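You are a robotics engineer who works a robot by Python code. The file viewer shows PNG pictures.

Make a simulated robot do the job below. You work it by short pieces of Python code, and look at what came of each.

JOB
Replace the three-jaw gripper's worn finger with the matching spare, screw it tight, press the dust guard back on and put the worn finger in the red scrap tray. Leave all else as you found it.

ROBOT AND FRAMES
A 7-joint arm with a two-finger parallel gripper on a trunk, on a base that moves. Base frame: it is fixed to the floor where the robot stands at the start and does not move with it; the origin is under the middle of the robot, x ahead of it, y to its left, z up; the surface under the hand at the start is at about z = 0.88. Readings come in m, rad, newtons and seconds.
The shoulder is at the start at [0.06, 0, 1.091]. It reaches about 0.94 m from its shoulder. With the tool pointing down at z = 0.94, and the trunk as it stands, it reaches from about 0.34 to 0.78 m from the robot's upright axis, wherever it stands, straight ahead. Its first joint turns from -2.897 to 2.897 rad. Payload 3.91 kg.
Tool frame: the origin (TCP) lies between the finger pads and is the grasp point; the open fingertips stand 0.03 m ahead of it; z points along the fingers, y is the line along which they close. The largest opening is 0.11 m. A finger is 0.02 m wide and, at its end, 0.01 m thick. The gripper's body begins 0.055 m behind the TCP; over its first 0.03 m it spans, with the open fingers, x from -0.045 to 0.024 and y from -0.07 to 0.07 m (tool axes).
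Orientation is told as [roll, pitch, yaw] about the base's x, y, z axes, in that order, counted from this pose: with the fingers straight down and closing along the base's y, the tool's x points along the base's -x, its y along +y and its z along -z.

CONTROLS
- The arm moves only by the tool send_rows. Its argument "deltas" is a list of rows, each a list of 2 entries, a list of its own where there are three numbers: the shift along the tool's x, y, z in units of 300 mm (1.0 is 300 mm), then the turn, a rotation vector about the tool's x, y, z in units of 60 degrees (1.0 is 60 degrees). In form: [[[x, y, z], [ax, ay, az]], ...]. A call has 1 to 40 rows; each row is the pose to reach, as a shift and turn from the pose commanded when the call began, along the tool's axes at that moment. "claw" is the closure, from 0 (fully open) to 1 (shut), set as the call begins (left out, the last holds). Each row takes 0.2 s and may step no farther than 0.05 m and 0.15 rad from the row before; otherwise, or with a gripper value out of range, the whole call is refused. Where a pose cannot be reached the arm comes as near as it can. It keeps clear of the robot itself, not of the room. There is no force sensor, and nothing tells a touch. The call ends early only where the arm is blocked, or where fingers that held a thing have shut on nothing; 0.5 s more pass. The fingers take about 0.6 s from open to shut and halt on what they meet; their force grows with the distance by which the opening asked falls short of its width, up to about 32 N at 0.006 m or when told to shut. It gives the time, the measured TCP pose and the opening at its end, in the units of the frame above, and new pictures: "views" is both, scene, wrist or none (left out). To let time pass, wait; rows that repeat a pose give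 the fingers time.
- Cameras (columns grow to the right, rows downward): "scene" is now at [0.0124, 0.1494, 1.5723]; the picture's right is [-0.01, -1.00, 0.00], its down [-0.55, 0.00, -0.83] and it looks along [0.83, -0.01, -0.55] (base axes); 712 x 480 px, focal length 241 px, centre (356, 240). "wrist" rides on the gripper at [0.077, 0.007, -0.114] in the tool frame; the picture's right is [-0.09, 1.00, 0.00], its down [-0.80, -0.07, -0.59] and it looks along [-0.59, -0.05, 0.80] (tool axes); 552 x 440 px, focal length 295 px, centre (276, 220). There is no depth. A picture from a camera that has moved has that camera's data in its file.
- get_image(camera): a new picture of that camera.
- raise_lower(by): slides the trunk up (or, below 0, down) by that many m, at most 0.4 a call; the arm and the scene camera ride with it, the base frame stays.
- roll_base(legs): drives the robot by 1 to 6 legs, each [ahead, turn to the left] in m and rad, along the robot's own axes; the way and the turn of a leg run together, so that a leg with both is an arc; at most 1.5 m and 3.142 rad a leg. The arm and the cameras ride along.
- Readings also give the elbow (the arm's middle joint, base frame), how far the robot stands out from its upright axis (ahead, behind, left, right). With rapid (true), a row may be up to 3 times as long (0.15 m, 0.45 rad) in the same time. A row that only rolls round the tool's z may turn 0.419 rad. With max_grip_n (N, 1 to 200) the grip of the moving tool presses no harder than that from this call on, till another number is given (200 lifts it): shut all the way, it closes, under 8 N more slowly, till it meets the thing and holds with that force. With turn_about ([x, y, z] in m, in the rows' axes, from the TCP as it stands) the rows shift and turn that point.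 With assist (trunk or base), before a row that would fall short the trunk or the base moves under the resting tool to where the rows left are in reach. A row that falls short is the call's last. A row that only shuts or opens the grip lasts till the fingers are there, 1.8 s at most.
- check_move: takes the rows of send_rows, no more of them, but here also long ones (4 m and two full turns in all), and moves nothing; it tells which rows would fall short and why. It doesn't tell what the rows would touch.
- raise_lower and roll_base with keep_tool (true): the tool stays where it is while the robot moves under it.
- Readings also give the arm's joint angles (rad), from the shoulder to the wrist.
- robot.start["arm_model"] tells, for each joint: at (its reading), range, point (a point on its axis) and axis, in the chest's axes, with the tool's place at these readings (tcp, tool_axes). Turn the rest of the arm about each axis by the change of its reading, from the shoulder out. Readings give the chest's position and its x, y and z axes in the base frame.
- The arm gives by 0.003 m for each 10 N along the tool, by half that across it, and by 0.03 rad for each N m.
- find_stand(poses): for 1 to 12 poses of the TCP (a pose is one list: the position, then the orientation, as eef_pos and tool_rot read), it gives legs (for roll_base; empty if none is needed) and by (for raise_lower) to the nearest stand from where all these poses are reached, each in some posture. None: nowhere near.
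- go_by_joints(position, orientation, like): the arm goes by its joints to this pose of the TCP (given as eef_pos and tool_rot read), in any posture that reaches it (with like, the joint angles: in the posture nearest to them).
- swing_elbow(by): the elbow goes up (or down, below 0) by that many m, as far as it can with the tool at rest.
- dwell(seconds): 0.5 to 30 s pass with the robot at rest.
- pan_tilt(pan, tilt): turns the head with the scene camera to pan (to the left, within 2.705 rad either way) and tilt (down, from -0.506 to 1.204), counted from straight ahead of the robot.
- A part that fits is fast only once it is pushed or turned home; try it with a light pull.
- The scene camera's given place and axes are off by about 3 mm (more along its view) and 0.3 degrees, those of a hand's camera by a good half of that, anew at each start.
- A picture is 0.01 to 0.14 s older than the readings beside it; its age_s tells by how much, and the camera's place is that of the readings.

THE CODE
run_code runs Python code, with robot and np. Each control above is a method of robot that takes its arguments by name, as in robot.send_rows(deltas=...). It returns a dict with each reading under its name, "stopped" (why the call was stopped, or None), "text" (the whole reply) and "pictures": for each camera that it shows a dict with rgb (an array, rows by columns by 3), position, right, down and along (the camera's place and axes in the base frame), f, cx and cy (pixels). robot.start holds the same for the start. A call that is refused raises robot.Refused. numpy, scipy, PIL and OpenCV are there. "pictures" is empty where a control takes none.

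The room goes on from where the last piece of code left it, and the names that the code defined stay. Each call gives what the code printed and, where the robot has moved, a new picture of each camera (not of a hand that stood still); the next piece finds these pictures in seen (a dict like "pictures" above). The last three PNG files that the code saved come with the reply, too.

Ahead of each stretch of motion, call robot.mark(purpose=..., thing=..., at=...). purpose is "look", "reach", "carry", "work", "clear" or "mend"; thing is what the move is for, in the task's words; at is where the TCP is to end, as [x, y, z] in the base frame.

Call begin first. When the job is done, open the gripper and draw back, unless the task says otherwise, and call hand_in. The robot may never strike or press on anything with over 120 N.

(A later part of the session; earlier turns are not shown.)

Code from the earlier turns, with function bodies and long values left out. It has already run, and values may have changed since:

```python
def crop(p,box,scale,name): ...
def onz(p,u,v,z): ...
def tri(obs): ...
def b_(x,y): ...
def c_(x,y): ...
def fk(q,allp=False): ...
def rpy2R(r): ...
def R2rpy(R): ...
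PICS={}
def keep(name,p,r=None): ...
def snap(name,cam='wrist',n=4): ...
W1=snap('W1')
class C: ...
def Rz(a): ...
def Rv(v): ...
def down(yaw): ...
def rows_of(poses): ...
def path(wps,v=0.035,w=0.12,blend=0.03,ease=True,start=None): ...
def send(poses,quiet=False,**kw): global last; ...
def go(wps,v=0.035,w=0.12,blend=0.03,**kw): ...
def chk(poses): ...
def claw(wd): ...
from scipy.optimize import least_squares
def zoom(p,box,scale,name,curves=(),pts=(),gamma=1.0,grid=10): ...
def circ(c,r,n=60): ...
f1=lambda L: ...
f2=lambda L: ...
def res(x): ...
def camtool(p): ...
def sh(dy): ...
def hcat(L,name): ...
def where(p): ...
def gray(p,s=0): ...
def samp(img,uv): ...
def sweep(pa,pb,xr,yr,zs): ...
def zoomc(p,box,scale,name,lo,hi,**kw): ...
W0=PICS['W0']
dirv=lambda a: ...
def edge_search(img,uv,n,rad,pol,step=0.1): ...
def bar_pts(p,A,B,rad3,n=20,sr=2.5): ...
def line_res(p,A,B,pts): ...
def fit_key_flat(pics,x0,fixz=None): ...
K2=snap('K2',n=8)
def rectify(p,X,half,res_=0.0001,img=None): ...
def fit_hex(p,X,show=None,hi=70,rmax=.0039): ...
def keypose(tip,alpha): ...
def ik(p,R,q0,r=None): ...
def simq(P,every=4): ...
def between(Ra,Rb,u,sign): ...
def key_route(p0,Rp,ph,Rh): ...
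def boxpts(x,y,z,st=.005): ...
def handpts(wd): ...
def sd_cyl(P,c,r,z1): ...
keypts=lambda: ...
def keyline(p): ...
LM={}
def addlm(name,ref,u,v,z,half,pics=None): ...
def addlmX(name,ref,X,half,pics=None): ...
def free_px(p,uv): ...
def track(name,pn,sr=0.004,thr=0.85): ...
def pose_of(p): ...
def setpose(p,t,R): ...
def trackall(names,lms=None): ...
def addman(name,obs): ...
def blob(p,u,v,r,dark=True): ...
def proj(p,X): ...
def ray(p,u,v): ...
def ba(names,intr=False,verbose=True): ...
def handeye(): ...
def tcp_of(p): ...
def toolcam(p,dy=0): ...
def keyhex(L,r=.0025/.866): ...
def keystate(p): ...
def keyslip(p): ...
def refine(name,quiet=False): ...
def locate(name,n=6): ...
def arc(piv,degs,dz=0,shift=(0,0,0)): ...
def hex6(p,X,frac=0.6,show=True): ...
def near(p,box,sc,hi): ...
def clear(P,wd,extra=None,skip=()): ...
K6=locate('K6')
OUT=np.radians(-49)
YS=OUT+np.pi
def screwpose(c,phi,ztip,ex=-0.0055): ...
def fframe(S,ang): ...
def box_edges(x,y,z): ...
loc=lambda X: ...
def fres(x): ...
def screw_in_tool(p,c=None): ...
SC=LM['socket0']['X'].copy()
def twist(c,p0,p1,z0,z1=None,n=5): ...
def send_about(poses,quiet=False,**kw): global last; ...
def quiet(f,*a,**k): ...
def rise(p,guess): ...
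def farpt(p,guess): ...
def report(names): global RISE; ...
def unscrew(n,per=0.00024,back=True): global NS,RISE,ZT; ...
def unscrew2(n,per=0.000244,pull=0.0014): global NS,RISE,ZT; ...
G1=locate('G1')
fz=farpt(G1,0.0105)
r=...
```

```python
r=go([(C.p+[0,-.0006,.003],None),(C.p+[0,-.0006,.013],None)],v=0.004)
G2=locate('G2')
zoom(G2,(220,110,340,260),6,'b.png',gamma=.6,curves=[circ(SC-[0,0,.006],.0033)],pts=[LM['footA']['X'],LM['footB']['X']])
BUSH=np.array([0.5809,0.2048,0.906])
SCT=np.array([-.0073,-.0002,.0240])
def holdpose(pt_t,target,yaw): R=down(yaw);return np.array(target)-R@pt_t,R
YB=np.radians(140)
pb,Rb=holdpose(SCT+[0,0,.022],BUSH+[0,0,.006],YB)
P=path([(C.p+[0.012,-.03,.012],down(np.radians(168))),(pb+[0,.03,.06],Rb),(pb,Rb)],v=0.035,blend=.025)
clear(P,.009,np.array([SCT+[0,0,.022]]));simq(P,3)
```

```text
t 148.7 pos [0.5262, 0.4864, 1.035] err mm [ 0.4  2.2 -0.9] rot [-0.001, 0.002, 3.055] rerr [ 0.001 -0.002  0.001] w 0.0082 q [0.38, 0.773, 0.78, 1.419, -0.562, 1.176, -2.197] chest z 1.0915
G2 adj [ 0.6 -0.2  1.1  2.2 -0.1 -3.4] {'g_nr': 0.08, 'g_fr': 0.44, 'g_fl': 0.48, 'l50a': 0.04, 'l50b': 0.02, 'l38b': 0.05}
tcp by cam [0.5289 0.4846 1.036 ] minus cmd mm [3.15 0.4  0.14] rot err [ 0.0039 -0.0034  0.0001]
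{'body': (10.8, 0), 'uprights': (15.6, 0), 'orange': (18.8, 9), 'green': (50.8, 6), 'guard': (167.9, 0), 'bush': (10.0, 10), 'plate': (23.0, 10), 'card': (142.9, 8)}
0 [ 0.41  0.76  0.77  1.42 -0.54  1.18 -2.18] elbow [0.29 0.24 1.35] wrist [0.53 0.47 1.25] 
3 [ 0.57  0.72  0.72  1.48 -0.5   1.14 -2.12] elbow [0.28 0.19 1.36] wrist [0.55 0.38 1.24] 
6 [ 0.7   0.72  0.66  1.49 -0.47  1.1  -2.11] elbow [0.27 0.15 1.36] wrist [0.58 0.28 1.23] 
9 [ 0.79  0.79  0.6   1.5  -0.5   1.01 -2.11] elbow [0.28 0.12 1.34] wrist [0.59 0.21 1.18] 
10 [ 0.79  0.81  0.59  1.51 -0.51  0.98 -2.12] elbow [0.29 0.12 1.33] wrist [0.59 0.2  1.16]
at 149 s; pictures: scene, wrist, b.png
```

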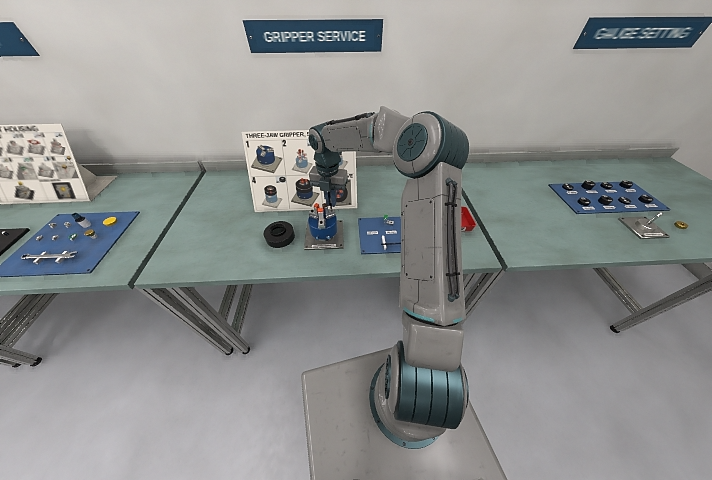

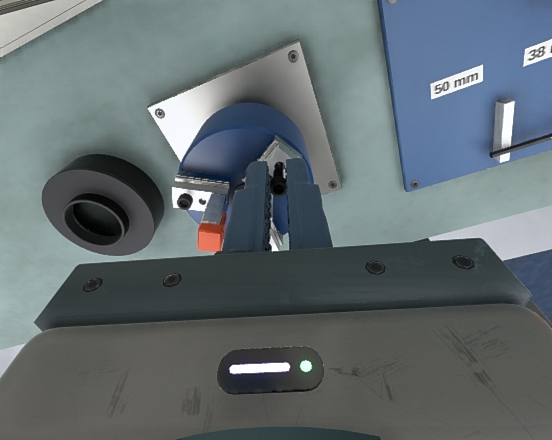

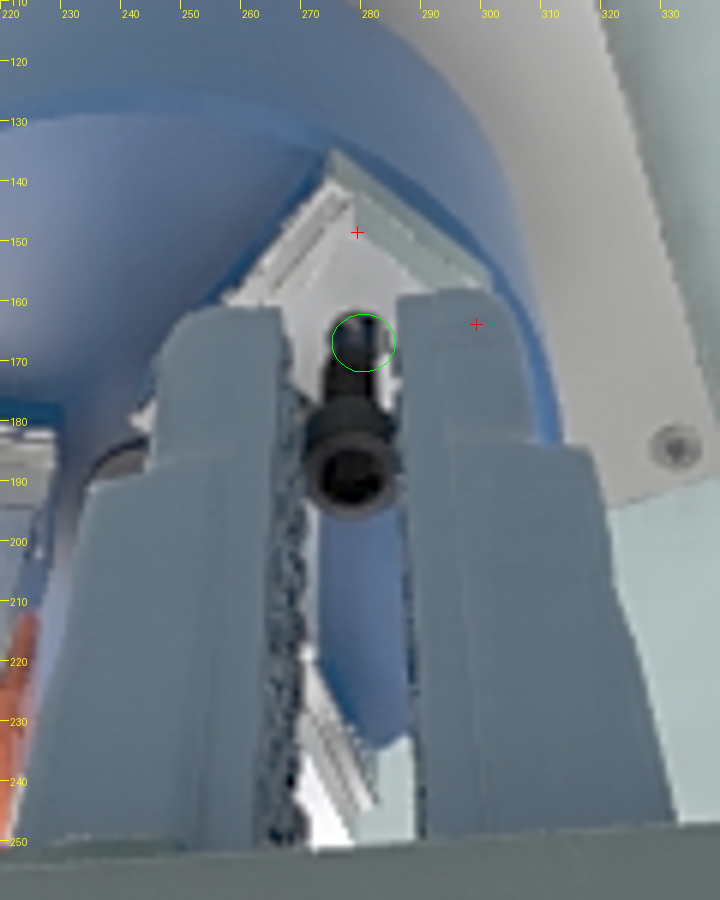

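```python
pb,Rb=holdpose(SCT+[0,0,.022],BUSH+[0,0,.012],YB)
r=go([(C.p+[0.012,-.03,.012],down(np.radians(168))),(pb+[0,.03,.055],Rb),(pb,Rb)],v=0.035,blend=.025)
B1=locate('B1',n=10)
t,R=tcp_of(B1)
zoom(B1,(235,125,325,215),11,'a.png',gamma=.7,curves=[circ(BUSH,.008),circ(t+R@SCT,.005),circ(t+R@(SCT+[0,0,.022]),.003)],grid=5)
```

```text
t 151.4 pos [0.5864, 0.2002, 0.9633] err mm [ 0.   0.2 -0.7] rot [-0.001, -0.002, 2.45] rerr [0.002 0.001 0.007] w 0.0082 q [0.785, 0.798, 0.578, 1.504, -0.487, 0.988, -2.135] chest z 1.0915
B1 adj [-0.6 -1.  -0.4 -0.5  0.2  0.3] {'gh1': 0.01}
tcp by cam [0.5888 0.1991 0.9639] minus cmd mm [ 2.48 -0.86 -0.12] rot err [0.0021 0.     0.0055]
at 151 s; pictures: scene, wrist, a.png
```

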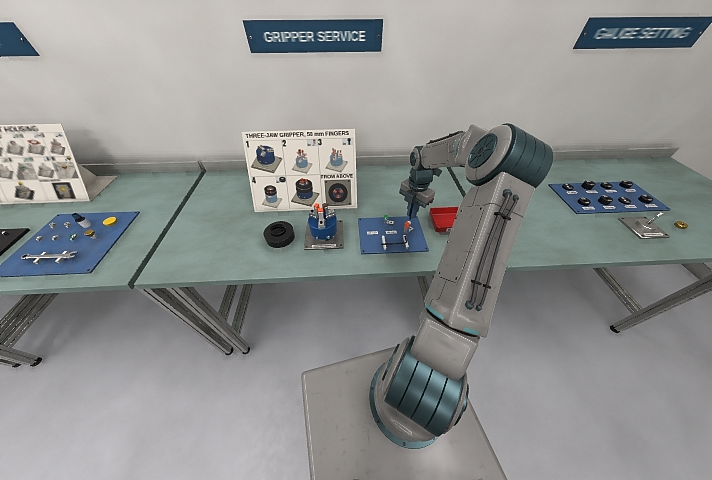

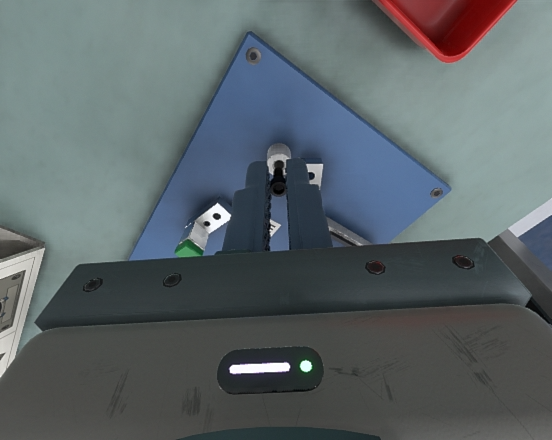

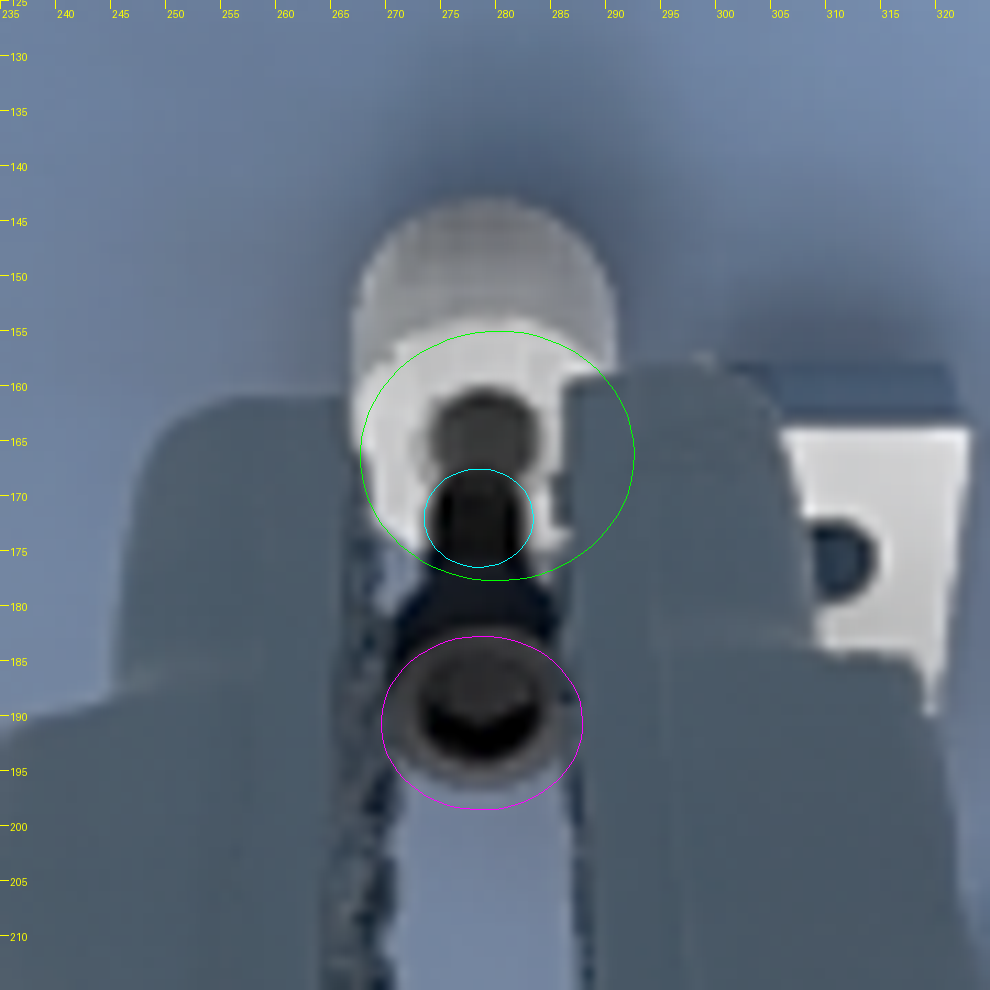

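```python
for n_,u,v,r_ in [('b_fr',253.7,55.5,3.5),('b_nr',436,192.5,2.8)]:
    uv=blob(B1,u,v,r_);addlm(n_,'B1',*uv,.888,.005)
    for k in ['B1','W1']: LM[n_]['obs'][k]=track(n_,k,thr=.7)
    print(n_,LM[n_]['obs'])
addman('bush',{'K6':(95.7,11),'W1':(112.5,191.8),'K2':(100.5,12),'B1':(279.2,165.3)})
BAP=['W1','W2','W3','W4','W9','K1','K2','K3','K4','H1','H2','H4','H6','H7','H8','K6','F1','F2','F3','G2','B1']
ba(BAP,verbose=False)
BUSH=LM['bush']['X'].copy();print(BUSH,LM['socket0']['X'],LM['pin']['X'],LM['b_fr']['X'])
f=least_squares(fres,[.01,0,.028,0],x_scale=1e-3);print('pad corner',f.x)
t,R=tcp_of(B1);where(B1)
print('bush in tool',R.T@(BUSH-t)*1e3,'head',onz(toolcam(B1),278.5,189.2,.0245)*1e3,'tip',onz(toolcam(B1),278.4,171.8,.0465)*1e3)
zoomc(B1,(262,150,296,200),20,'a.png',0,90,grid=2)
```

```text
b_fr {'B1': array([253.3619,  56.4144]), 'W1': array([ 95.3261, 210.087 ])}
b_nr {'B1': array([437.014 , 193.5006]), 'W1': array([58.7052, 93.0888])}
cost 10511.3 handeye mm [ 0.0715 -0.336  -1.0953] [0.283  0.2735 0.4579] mrad [ 1.06   -1.1558 -1.8318] f,k,cx,cy [ 0. -0. -0. -0.] [0.001 0.001 0.001 0.001]
[0.5815 0.2048 0.9056] [0.5208 0.4849 0.9887] [0.5138 0.4935 0.9825] [0.6345 0.1733 0.8884]
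pad corner [0.0091 0.0004 0.0277 0.0004]
tcp by cam [0.5888 0.1994 0.9641] minus cmd mm [ 2.4  -0.56  0.13] rot err [ 0.002  -0.0003  0.0065]
bush in tool [-8.9535  0.5758 58.5911] head [-6.4892  0.2424 24.5   ] tip [-7.219   0.2507 46.5   ]
at 151 s; pictures: a.png
```

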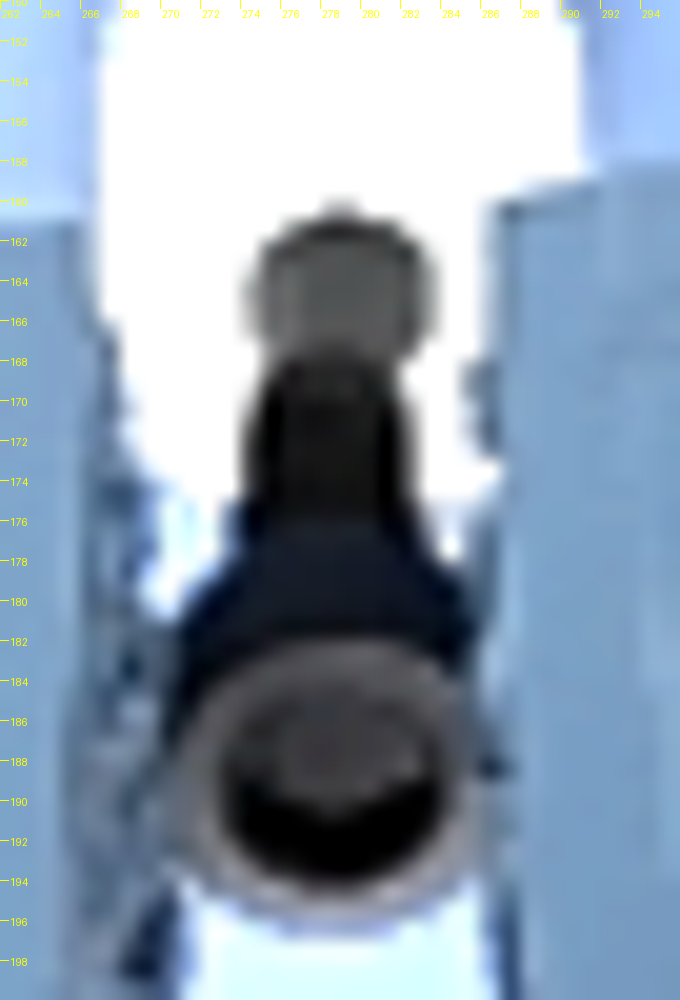

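```python
for n_ in ('cardBL','cardBR'): LM[n_]['obs'].pop('F3',None)
ba(BAP,verbose=True)
BUSH=LM['bush']['X'].copy()
f=least_squares(fres,[.01,0,.028,0],x_scale=1e-3);print('pad corner',f.x)
t,R=tcp_of(B1);where(B1)
print('bush in tool',R.T@(BUSH-t)*1e3,'head',onz(toolcam(B1),278.5,189.2,.0245)*1e3,'tip',onz(toolcam(B1),278.4,171.5,.0465)*1e3)
```

```text
cost 112.7 handeye mm [-0.1652 -0.8338 -0.4651] [0.2804 0.2698 0.4556] mrad [ 0.3976 -0.4567 -0.9131] f,k,cx,cy [ 0.  0.  0. -0.] [0.001 0.001 0.001 0.001]
W1 [ 0.3  0.2 -0.1  1.8 -1.1  0.5] 9 ('g_nr', 0.43)
W2 [-0.4  0.1 -0.2 -0.2  0.8 -0.3] 13 ('b_fl', 0.15)
W3 [ 0.2 -0.5  0.3  0.3  0.4  1.3] 9 ('g_nr', 0.1)
W4 [ 0.2 -0.2  0.6 -0.9  0.   1.5] 9 ('g_nr', 0.07)
W9 [ 1.1  1.  -0.   0.9  1.7 -0.8] 14 ('footA', 0.87)
K1 [ 0.4 -0.3  0.9  0.2 -0.7  0.1] 6 ('b_fl', 0.22)
K2 [ 0.2 -0.1 -0.6 -0.   0.3  0.1] 6 ('l50a', 0.09)
K3 [ 0.1  0.3  0.4 -0.3  0.3  1. ] 5 ('cardBR', 0.08)
K4 [-0.  -0.9 -0.4  0.   0.6 -0.3] 6 ('l50b', 0.09)
H1 [-0.4 -0.5 -1.2  0.8 -0.7 -0.8] 10 ('footB', 0.34)
H2 [-0.1  0.8 -0.4 -0.4  0.7 -0.3] 9 ('footB', 0.23)
H4 [-0.7  0.  -0.4 -0.3  0.4  0.2] 8 ('footB', 0.45)
H6 [ 1.2  0.2 -0.   0.9 -1.2 -0.9] 5 ('g_fr', 0.13)
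H7 [-1.2 -0.   1.1 -1.3  0.5  1.1] 4 ('footB', 0.91)
H8 [-0.3 -0.1 -0.6 -0.2 -1.1  1.6] 3 ('g_fr', 0.17)
K6 [-0.5  0.7  0.4  0.8  0.5  1.7] 6 ('bush', 0.14)
F1 [-0.9  0.4 -0.7  0.4 -0.7 -0.5] 7 ('socket0', 0.36)
F2 [ 1.  -0.1 -0.5 -0.4 -1.  -0.4] 4 ('g_fr', 0.1)
F3 [ 0.  -0.9  0.9 -0.5  0.3 -2.6] 5 ('g_fr', 0.28)
G2 [ 0.4  0.5  0.8  1.3 -0.1 -2.1] 6 ('g_fr', 0.28)
B1 [-0.5 -0.7 -0.3 -0.6 -0.2  1. ] 4 ('bush', 0.16)
g_nr [0.4477 0.4427 0.8899] [0.3 0.2 0.4]
g_nl [0.4248 0.5619 0.8899] [0.3 0.3 0.5]
g_fr [0.5673 0.4658 0.8898] [0.2 0.2 0.4]
g_fl [0.5444 0.5858 0.8902] [0.3 0.4 0.5]
b_fl [0.592  0.3912 0.888 ] [0.3 0.2 0.4]
b_nr [0.4759 0.1423 0.8884] [0.4 0.5 0.4]
b_fr [0.6346 0.1736 0.8881] [0.4 0.5 0.4]
l50a [0.5292 0.3202 0.888 ] [0.3 0.3 0.4]
l50b [0.5232 0.3519 0.888 ] [0.2 0.2 0.4]
l38a [0.542  0.2527 0.8881] [0.3 0.3 0.4]
l38b [0.5362 0.283  0.888 ] [0.3 0.3 0.4]
lga [0.4442 0.4691 0.8899] [0.3 0.2 0.5]
lgb [0.4304 0.5373 0.8899] [0.3 0.3 0.5]
lgc [0.4368 0.5035 0.8898] [0.3 0.3 0.5]
gh1 [0.5817 0.2671 0.8976] [0.3 0.3 0.4]
pin [0.5142 0.4932 0.9825] [0.3 0.2 0.4]
crack [0.5065 0.5015 1.0225] [0.3 0.2 0.6]
cardBL [0.6482 0.5337 0.9007] [0.3 0.3 0.5]
cardBR [0.6658 0.4451 0.9009] [0.3 0.2 0.4]
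socket0 [0.5212 0.4846 0.9886] [0.2 0.2 0.4]
footA [0.5212 0.4728 0.9826] [0.2 0.2 0.4]
footB [0.5332 0.4833 0.9828] [0.2 0.2 0.4]
bush [0.5817 0.205  0.9052] [0.3 0.4 0.4]
pad corner [0.0088 0.     0.0283 0.0004]
tcp by cam [0.5889 0.1993 0.964 ] minus cmd mm [ 2.56 -0.66  0.02] rot err [ 0.002  -0.0004  0.0062]
bush in tool [-9.1438  0.2711 58.8605] head [-6.4925 -0.1114 24.5   ] tip [-7.0813 -0.067  46.5   ]
at 151 s; pictures: none, as the robot has not moved
```

```python
SC=LM['socket0']['X'].copy();FT=0.0283
STIP=np.array([-.0069,-.0001,.046])
def offs(p,pt_t,target):
    t,R=tcp_of(p);d=np.array(target)-(t+R@pt_t);print('to go mm',(d*1e3).round(2),'in tool',(R.T@d*1e3).round(2));return d
d=offs(B1,STIP,BUSH)
r=go([(C.p+[d[0],d[1],d[2]/2],None),(C.p+d+[0,0,.001],None)],v=0.004)
B2=locate('B2');d=offs(B2,STIP,BUSH)
zoom(B2,(235,125,325,215),11,'a.png',gamma=.7,curves=[circ(BUSH,.008)],grid=5)
```

```text
to go mm [ -1.96   1.17 -12.86] in tool [-2.24  0.37 12.86]
t 152.9 pos [0.5836, 0.2018, 0.9518] err mm [-0.8  0.7 -0.3] rot [-0.001, -0.003, 2.442] rerr [ 0.003  0.002 -0.001] w 0.0082 q [0.777, 0.81, 0.567, 1.518, -0.494, 0.96, -2.117] chest z 1.0915
B2 adj [ 1.2  0.5 -0.6 -0.  -0.8  1.7] {'b_nr': 0.06, 'b_fr': 0.06, 'gh1': 0.04}
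tcp by cam [0.5872 0.201  0.9513] minus cmd mm [ 2.79 -0.1  -0.88] rot err [ 0.0025  0.0004 -0.0002]
to go mm [-0.22 -0.62 -0.1 ] in tool [0.23 0.61 0.1 ]
at 153 s; pictures: scene, wrist, a.png
```

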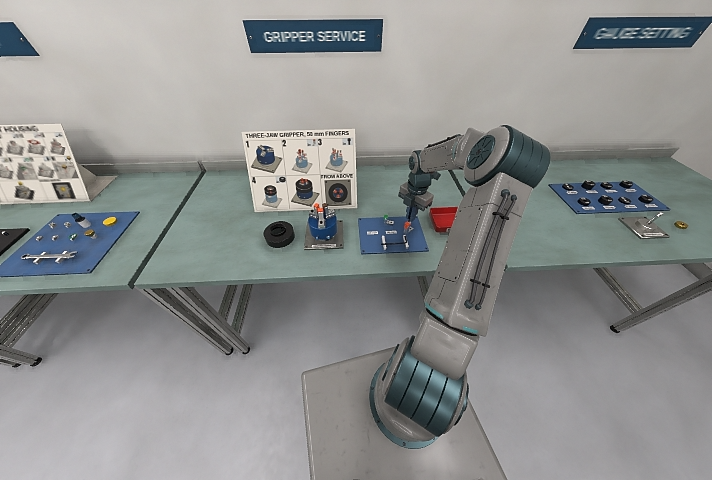

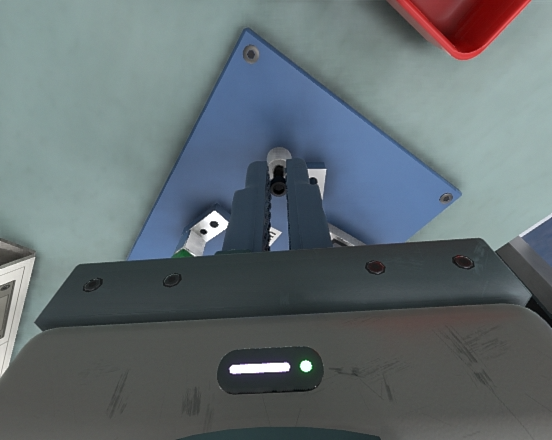

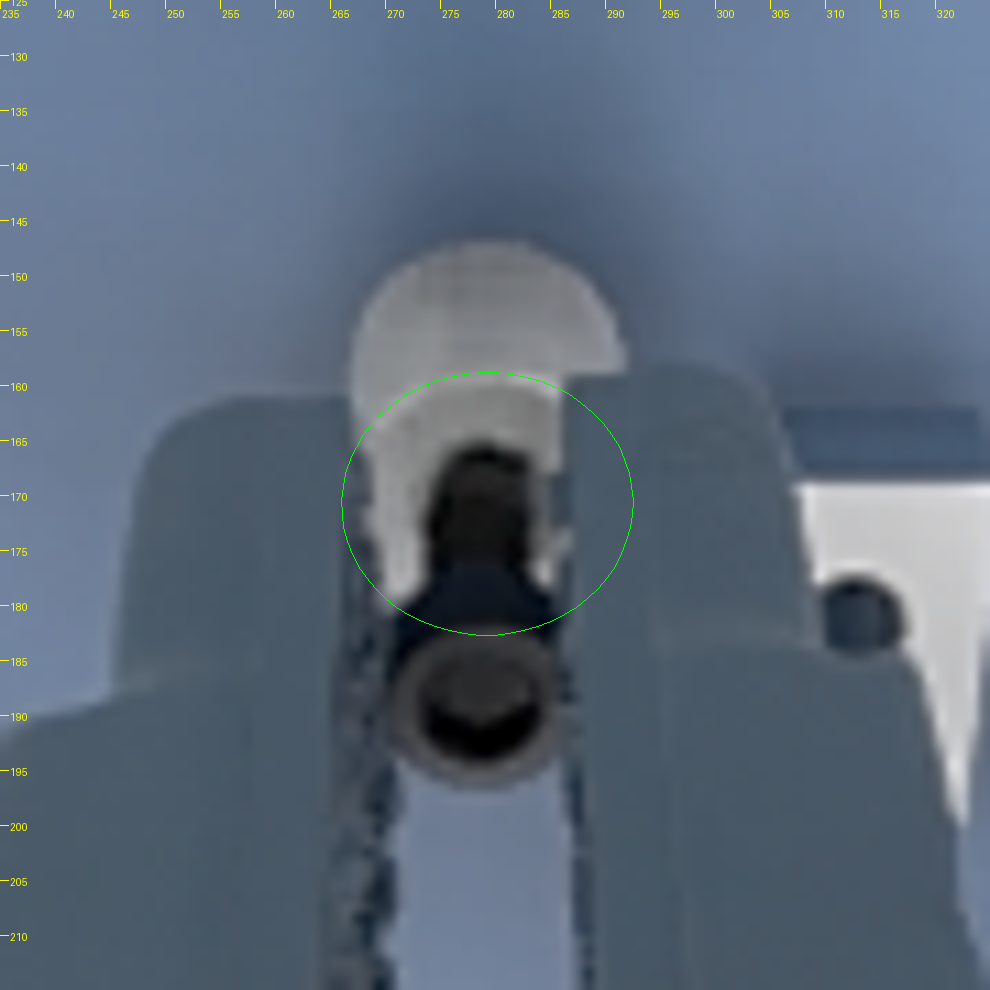

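```python
dd=np.array([d[0],d[1],0])*0.9
r=send([(C.p+dd+[0,0,-z],C.R) for z in (.0003,.0015,.003,.0045)])
B3=locate('B3');d=offs(B3,STIP,BUSH)
def headpx(p):
    q=toolcam(p);X,an=quiet(hex6,q,[-.0065,0,.0245]);print('head in tool',(X*1e3).round(2));return X
h2=headpx(B2);h3=headpx(B3)
if d[2]>0.003 and np.linalg.norm(h3-h2)<0.0006:
    r=go([(C.p+[d[0]*.5,d[1]*.5,-(0.0145-d[2])],None)],v=0.003)
    B4=locate('B4');d=offs(B4,STIP,BUSH);headpx(B4)
    hcat([zoom(p,(240,135,320,215),8,None,gamma=.7,curves=[circ(BUSH,.008)]) for p in (B3,B4)],'a.png')
else: zoom(B3,(235,125,325,215),11,'a.png',gamma=.7,curves=[circ(BUSH,.008)],grid=5)
```

```text
t 153.9 pos [0.5839, 0.2011, 0.9465] err mm [-0.3  0.5 -1.1] rot [-0.001, -0.003, 2.44] rerr [ 0.003  0.002 -0.003] w 0.0082 q [0.778, 0.815, 0.564, 1.524, -0.497, 0.951, -2.115] chest z 1.0915
B3 adj [ 1.   1.4 -0.1  1.  -1.   1. ] {'b_nr': 0.06, 'b_fr': 0.03, 'gh1': 0.04}
tcp by cam [0.5865 0.2001 0.9467] minus cmd mm [ 2.34 -0.45 -0.94] rot err [ 0.0022  0.0012 -0.0011]
to go mm [0.46 0.3  4.46] in tool [ 0.15 -0.53 -4.46]
head in tool [-6.55  0.02 24.5 ]
head in tool [-6.54  0.03 24.5 ]
t 155.2 pos [0.5843, 0.2007, 0.9366] err mm [-0.1 -0.  -1. ] rot [-0.001, -0.003, 2.44] rerr [ 0.003  0.002 -0.003] w 0.0082 q [0.787, 0.836, 0.581, 1.525, -0.525, 0.941, -2.096] chest z 1.091
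B4 adj [ 1.5  0.5  0.4  0.7 -0.9  0.3] {'b_nr': 0.03, 'b_fr': 0.01, 'gh1': 0.03}
tcp by cam [0.5868 0.2001 0.9373] minus cmd mm [ 2.35 -0.6  -0.25] rot err [ 0.0012 -0.0007 -0.002 ]
to go mm [ 0.12  0.34 13.82] in tool [ -0.13  -0.36 -13.82]
head in tool [-6.54  0.02 24.5 ]
at 155 s; pictures: scene, wrist, a.png
```

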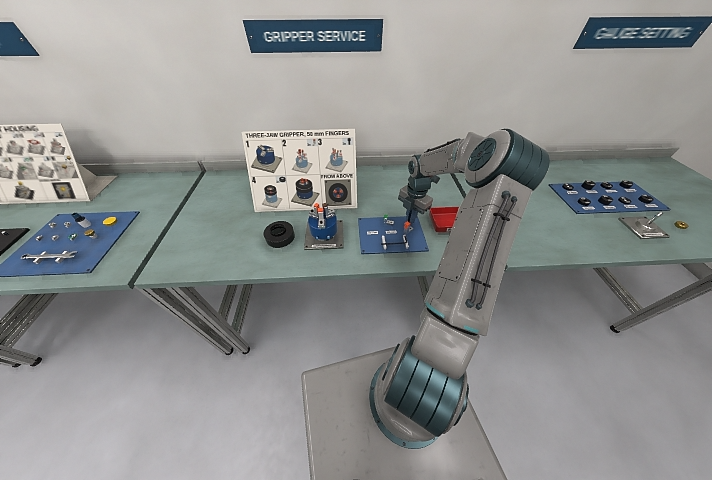

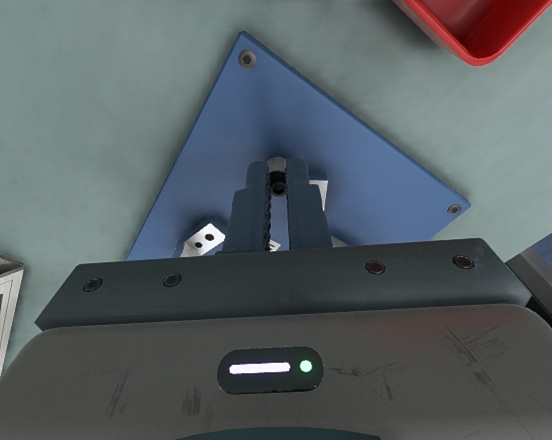

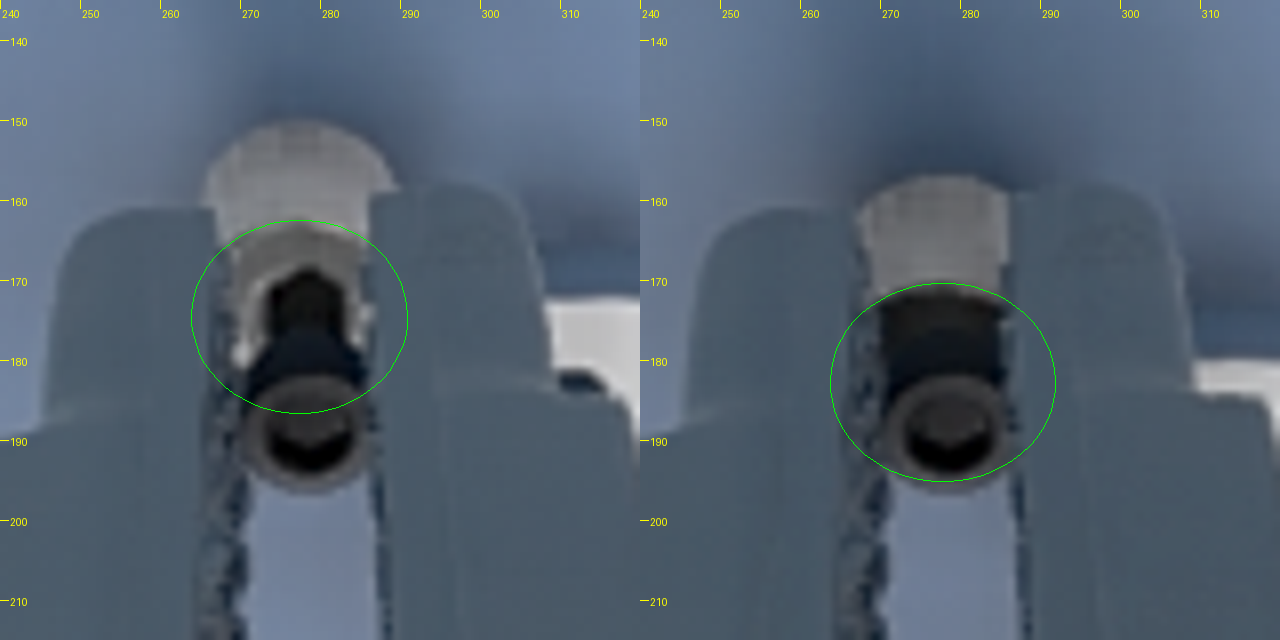

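```python
SCREW_REL=(C.p.copy(),C.R.copy())
robot.mark(purpose='clear',thing='screw',at=list(C.p+[0,0,.04]))
r=send([(C.p,C.R)],claw=claw(0.027))
B5=locate('B5');print(quiet(hex6,B5,BUSH+[0,0,.006]))
ZF=0.9826;FS=np.array([SC[0],SC[1],ZF]);FR=Rz(OUT)
print(loc(LM['pin']['X']),loc(LM['footA']['X']),loc(LM['footB']['X']))
FGT=np.array([0.021,0,FT-0.003])   # finger frame origin in the tool
pw,Rw=holdpose(FGT,FS,YS)
P=path([(C.p+[0,0,.06],None),(pw+[0.03,-.07,.06],Rw),(pw+[0,0,.05],Rw)],v=0.035,blend=.03)
clear(P,.027)
robot.mark(purpose='reach',thing='worn finger',at=list(pw))
r=send(P)
N1=locate('N1');d=offs(N1,FGT,FS)
E=box_edges((-.027,.009),(-.008,.008),(-.01,0))+box_edges((-.027,-.0165),(-.0075,.0075),(0,.034))
hcat([zoom(B5,(230,135,330,225),6,None,gamma=.7),zoom(N1,(225,85,335,205),7,None,gamma=.7,curves=[e@FR.T+FS for e in E])],'a.png')
```

```text
t 155.8 pos [0.5844, 0.2005, 0.9364] err mm [-0.  -0.2 -1.2] rot [-0.001, -0.003, 2.44] rerr [ 0.003  0.002 -0.003] w 0.0271 q [0.787, 0.836, 0.579, 1.525, -0.525, 0.941, -2.096] chest z 1.091
B5 adj [ 1.6  0.5  0.2  0.2 -0.6  0.3] {'b_nr': 0.01, 'b_fr': 0.02}
tcp by cam [0.5869 0.2    0.937 ] minus cmd mm [ 2.46 -0.74 -0.63] rot err [ 0.0008 -0.0002 -0.0023]
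(array([0.5822, 0.2041, 0.9112]), np.float64(25.000000000000846))
[-11.1   0.3  -0.1] [ 9.  -7.8  0. ] [8.9 8.2 0.2]
{'body': (42.9, 11), 'uprights': (2.9, 11), 'orange': (20.5, 0), 'green': (57.2, 3), 'guard': (148.3, 11), 'bush': (23.2, 0), 'plate': (35.9, 0), 'card': (143.0, 0)}
t 158.7 pos [0.5074, 0.5011, 1.0573] err mm [-0.   0.6 -0.6] rot [-0.001, 0.005, 2.29] rerr [-0.003 -0.004  0.004] w 0.0271 q [0.26, 0.675, 0.621, 1.429, -0.41, 1.166, -1.484] chest z 1.091
N1 adj [ 0.2  1.4  0.2  2.  -0.5 -0.5] {'g_nr': 0.08, 'g_fr': 0.24, 'g_fl': 0.28, 'cardBL': 0.09}
tcp by cam [0.5094 0.5006 1.0573] minus cmd mm [ 1.93  0.11 -0.6 ] rot err [ 0.0017 -0.0042  0.0033]
to go mm [ -2.09  -0.19 -49.43] in tool [-1.3   1.91 49.42]
at 159 s; pictures: scene, wrist, a.png
```

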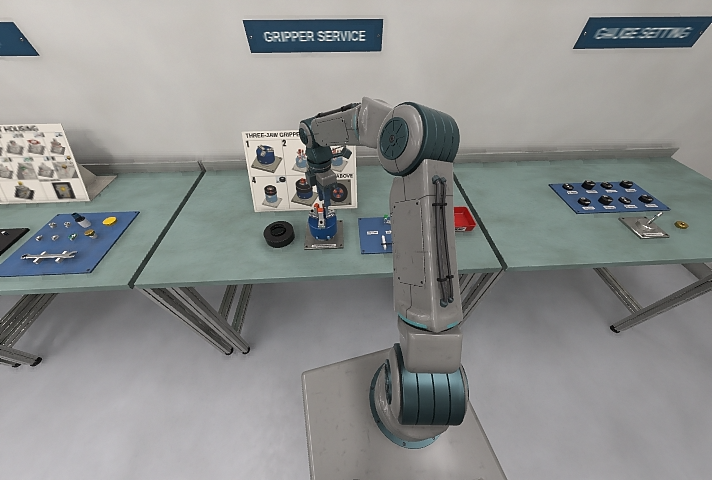

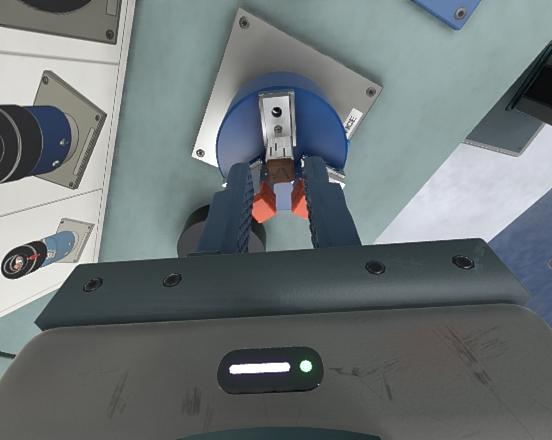

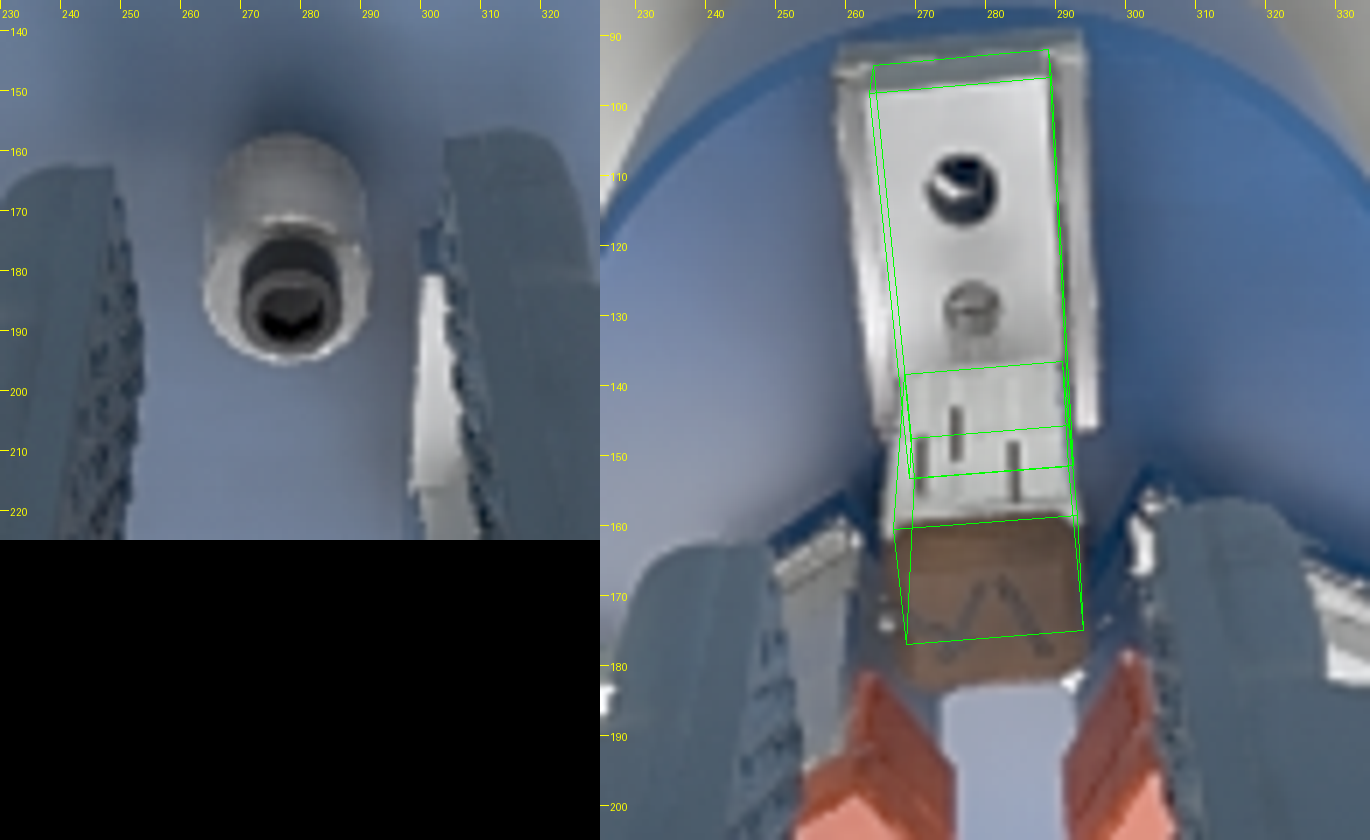

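```python
FGT=np.array([0.021,0,FT+0.010])
pw,Rw=holdpose(FGT,FS,YS);pw=pw+[-.0021,-.0002,0]
r=go([(pw+[0,0,.028],Rw),(pw,Rw)],v=0.012,blend=.005)
N2=locate('N2');d=offs(N2,FGT,FS)
r=send([(C.p+[d[0],d[1],0],C.R)]*3,claw=1.0)
N3=locate('N3');d=offs(N3,FGT,FS);FING_SEAT=(C.p.copy(),C.R.copy())
robot.mark(purpose='carry',thing='worn finger',at=[0.63,0.04,0.94])
r=go([(C.p+[0,0,.012],None)],v=0.003)
N4=locate('N4');d=offs(N4,FGT,FS)
hcat([zoom(p,(240,100,320,220),5.6,None,gamma=.7,curves=[circ(FS,.0033)]) for p in (N2,N3,N4)],'a.png')
print('tray',[onz(W0,u,v,.9085) for u,v in [(251,185),(272,245),(375,222),(367,152)]])
```

```text
t 159.9 pos [0.5062, 0.5013, 1.0201] err mm [ 0.9  1.  -0.8] rot [-0.001, 0.003, 2.29] rerr [-0.002 -0.003  0.004] w 0.0271 q [0.253, 0.71, 0.602, 1.48, -0.431, 1.084, -1.464] chest z 1.091
N2 adj [-0.   0.7  0.4  1.7 -0.1 -1.1] {'g_nr': 0.06, 'g_fr': 0.17, 'g_fl': 0.39, 'cardBL': 0.08}
tcp by cam [0.5079 0.5001 1.0204] minus cmd mm [ 2.54 -0.18 -0.5 ] rot err [ 0.0013 -0.0027  0.0035]
to go mm [-0.6   0.28  0.48] in tool [-0.61  0.27 -0.48]
t 160.9 pos [0.5041, 0.5025, 1.0205] err mm [-0.6  1.9 -0.4] rot [-0.002, 0.003, 2.29] rerr [-0.001 -0.003  0.004] w 0.0155 q [0.253, 0.707, 0.6, 1.485, -0.433, 1.08, -1.463] chest z 1.091
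N3 adj [ 0.8  1.  -0.2  1.8 -0.7 -0.7] {'g_nr': 0.08, 'g_fr': 0.19, 'g_fl': 0.32, 'cardBL': 0.1}
tcp by cam [0.507  0.5002 1.0204] minus cmd mm [ 2.26 -0.33 -0.49] rot err [ 0.0022 -0.0059  0.0032]
to go mm [0.17 0.12 0.44] in tool [ 0.02 -0.21 -0.44]
t 162.2 pos [0.5046, 0.4994, 1.0317] err mm [-0.1 -1.2 -1.2] rot [0.001, 0.003, 2.29] rerr [-0.003 -0.001  0.004] w 0.0155 q [0.257, 0.693, 0.607, 1.475, -0.422, 1.105, -1.47] chest z 1.091
N4 adj [ 0.3  0.5  0.7  1.6 -0.1 -1. ] {'g_nr': 0.06, 'g_fr': 0.17, 'g_fl': 0.36, 'cardBL': 0.08}
tcp by cam [0.5059 0.4997 1.0318] minus cmd mm [ 1.18 -0.9  -1.05] rot err [ 0.0005 -0.004   0.0035]
to go mm [  1.31   0.76 -10.99] in tool [ 0.27 -1.45 11.  ]
tray [array([ 0.5922, -0.0403,  0.9085]), array([ 0.6969, -0.0232,  0.9085]), array([0.6671, 0.1257, 0.9085]), array([0.5598, 0.1046, 0.9085])]
at 162 s; pictures: scene, wrist, a.png
```

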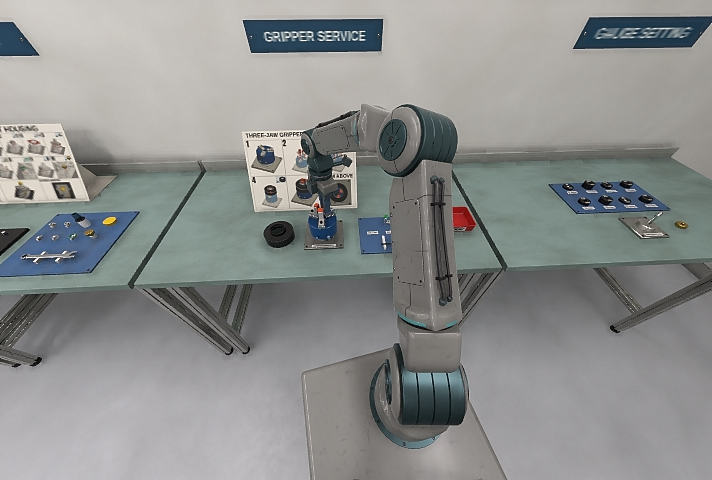

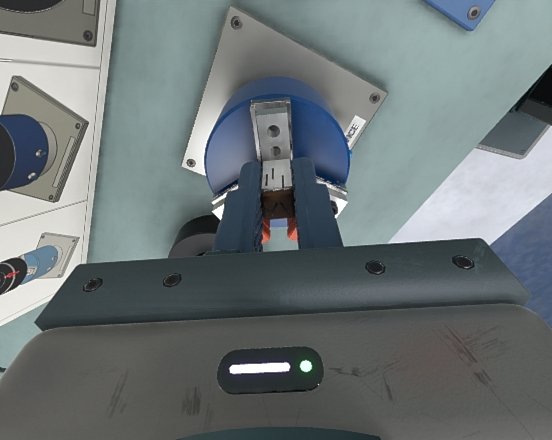

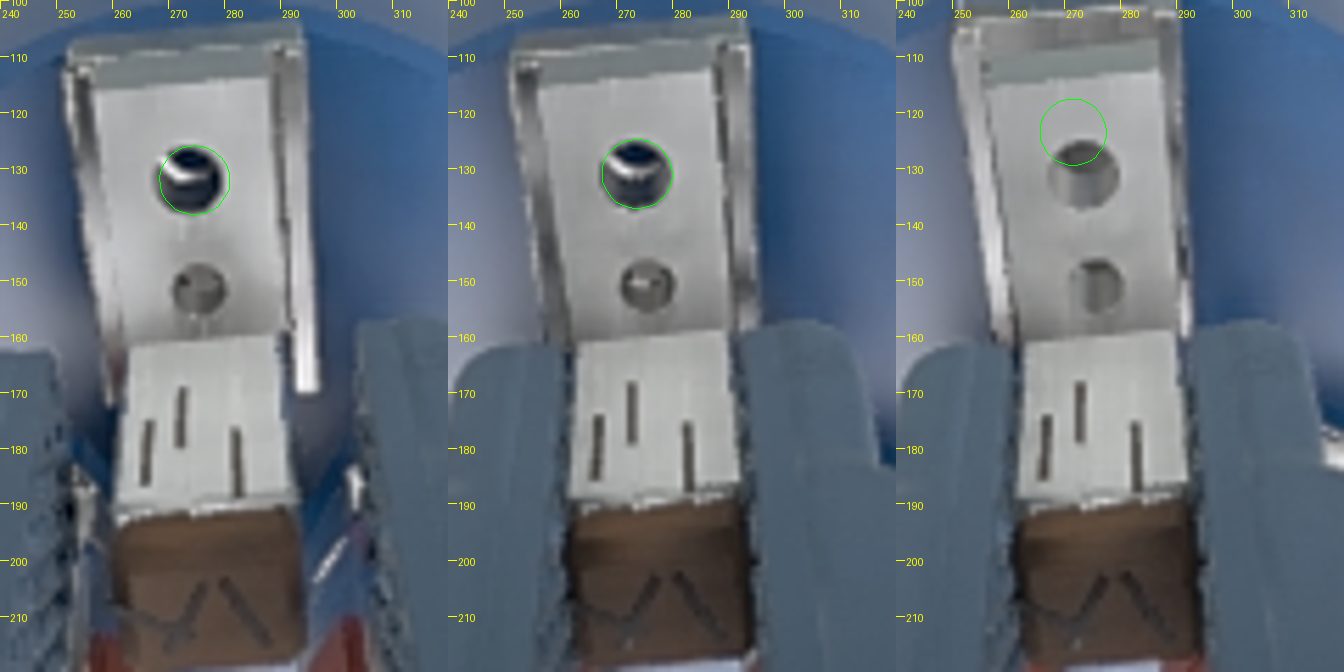

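```python
pt_,Rt_=holdpose(FGT+[-.01,0,.010],[0.629,0.042,0.8855],YS)
P=path([(C.p+[0.002,-0.002,.012],None),(C.p+[0.04,-.05,.02],None),(pt_+[-.005,.02,.06],Rt_),(pt_+[0,0,.008],Rt_)],v=0.04,blend=.03)
P=path([(C.p+[0.001,-0.001,.010],None)],v=.006,ease=False)+path([(C.p+[0.04,-.05,.02],None),(pt_+[-.005,.02,.06],Rt_),(pt_+[0,0,.008],Rt_)],v=0.04,blend=.03,start=(C.p+[0.001,-0.001,.010],C.R))
P+=[(pt_+[0,0,z],Rt_) for z in (.003,0)]
fpts=boxpts((-.01,.03),(-.008,.008),(FT-.03,FT+.02));clear(P[4:],.016,fpts)
r=send(P)
T1=locate('T1')
```

```text
{'body': (53.9, 0), 'uprights': (76.0, 0), 'orange': (37.6, 5), 'green': (48.1, 4), 'guard': (219.0, 0), 'bush': (61.9, 6), 'plate': (-3.5, 13), 'card': (140.6, 3)}
t 166.2 pos [0.6212, 0.0514, 0.9321] err mm [-0.6  1.1 -1.7] rot [0.001, 0.003, 2.29] rerr [-0.003 -0.001  0.004] w 0.0155 q [0.939, 0.969, 0.536, 1.243, -0.503, 1.058, -2.255] chest z 1.091
no marks
tcp by cam [0.6231 0.0487 0.933 ] minus cmd mm [ 1.3  -1.58 -0.77] rot err [-0.0009 -0.0024  0.0052]
at 166 s; pictures: scene, wrist
```

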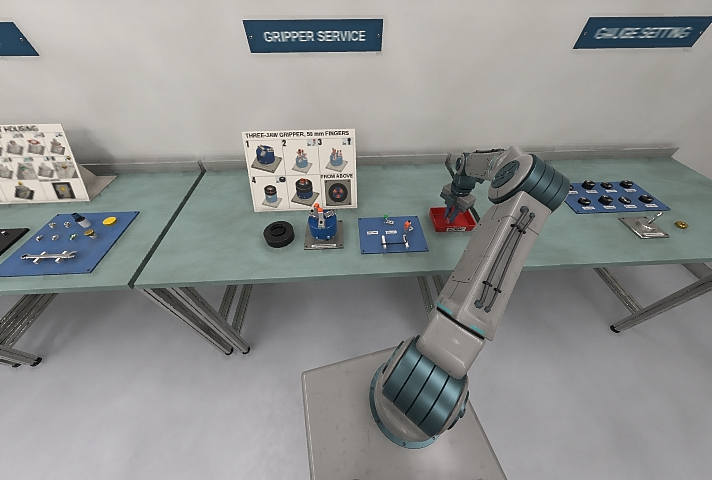

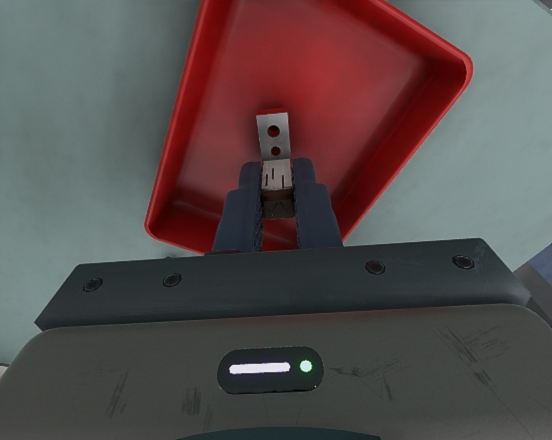

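```python
ZS=0.898
cA,cB,hS=onz(B1,323.2,163.8,ZS),onz(B1,305.6,164,ZS),onz(B1,310.6,176,ZS)
hK,pK=onz(W0,443.6,140.3,ZS),onz(W0,452.1,133.5,ZS)
e=cB-cA;SA=np.arctan2(e[1],e[0])-np.pi/2;print(cA,cB,np.linalg.norm(e),hS,hK,np.degrees(SA))
e2=onz(B1,323.2,163.8,ZS)-onz(B1,319.8,190,ZS);print(np.degrees(np.arctan2(e2[1],e2[0])))
e3=onz(K2,152,0,ZS)-onz(K2,179.5,40.5,ZS);print(np.degrees(np.arctan2(e3[1],e3[0])))
SA=np.mean([SA,np.arctan2(e2[1],e2[0]),np.arctan2(e3[1],e3[0])])
robot.mark(purpose='clear',thing='worn finger',at=list(C.p+[0,0,.05]))
r=send([(C.p,C.R)],claw=claw(0.027))
T2=snap('T2',n=1)
psn,Rsn=holdpose(FGT,hS,SA+np.pi)
P=path([(C.p+[0,0,.065],None),(psn+[0,0,.052],Rsn)],v=0.03,blend=.025);clear(P[3:],.027)
robot.mark(purpose='reach',thing='matching spare finger',at=list(psn))
r=send(P)
Q1=locate('Q1');d=offs(Q1,FGT,hS)
E=box_edges((-.027,.009),(-.008,.008),(-.01,0))+box_edges((-.027,-.0165),(-.008,.008),(0,.034))
zoom(Q1,(215,75,345,205),8,'a.png',gamma=.7,curves=[e@Rz(SA).T+hS for e in E])
```

```text
[0.5593 0.1856 0.898 ] [0.5675 0.1941 0.898 ] 0.011744841469361327 [0.5583 0.1976 0.898 ] [0.5577 0.1984 0.898 ] -43.95731987792236
-46.07424483930294
-44.79984428981286
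t 166.8 pos [0.6216, 0.0516, 0.933] err mm [-0.2  1.3 -0.8] rot [-0.001, 0.003, 2.29] rerr [-0.002 -0.003  0.004] w 0.0272 q [0.939, 0.967, 0.536, 1.243, -0.503, 1.061, -2.255] chest z 1.091
{'body': (190.4, 6), 'uprights': (207.1, 6), 'orange': (18.3, 6), 'green': (62.0, 6), 'guard': (359.2, 6), 'bush': (57.1, 5), 'plate': (69.3, 6), 'card': (170.1, 5)}
t 169.3 pos [0.5448, 0.2121, 0.9885] err mm [ 1.4 -0.3  0.2] rot [-0.002, 0.005, 2.358] rerr [-0.002 -0.005  0.001] w 0.0272 q [0.813, 0.665, 0.599, 1.672, -0.449, 0.941, -2.016] chest z 1.091
Q1 adj [ 1.7 -0.3 -0.1 -0.7 -1.6  1.8] {'b_fl': 0.1, 'b_nr': 0.11, 'gh1': 0.23}
tcp by cam [0.5468 0.2114 0.9875] minus cmd mm [ 3.35 -1.01 -0.85] rot err [-0.0026 -0.008   0.003 ]
to go mm [ -3.7    1.07 -51.31] in tool [-3.76  2.04 51.27]
at 169 s; pictures: scene, wrist, a.png
```

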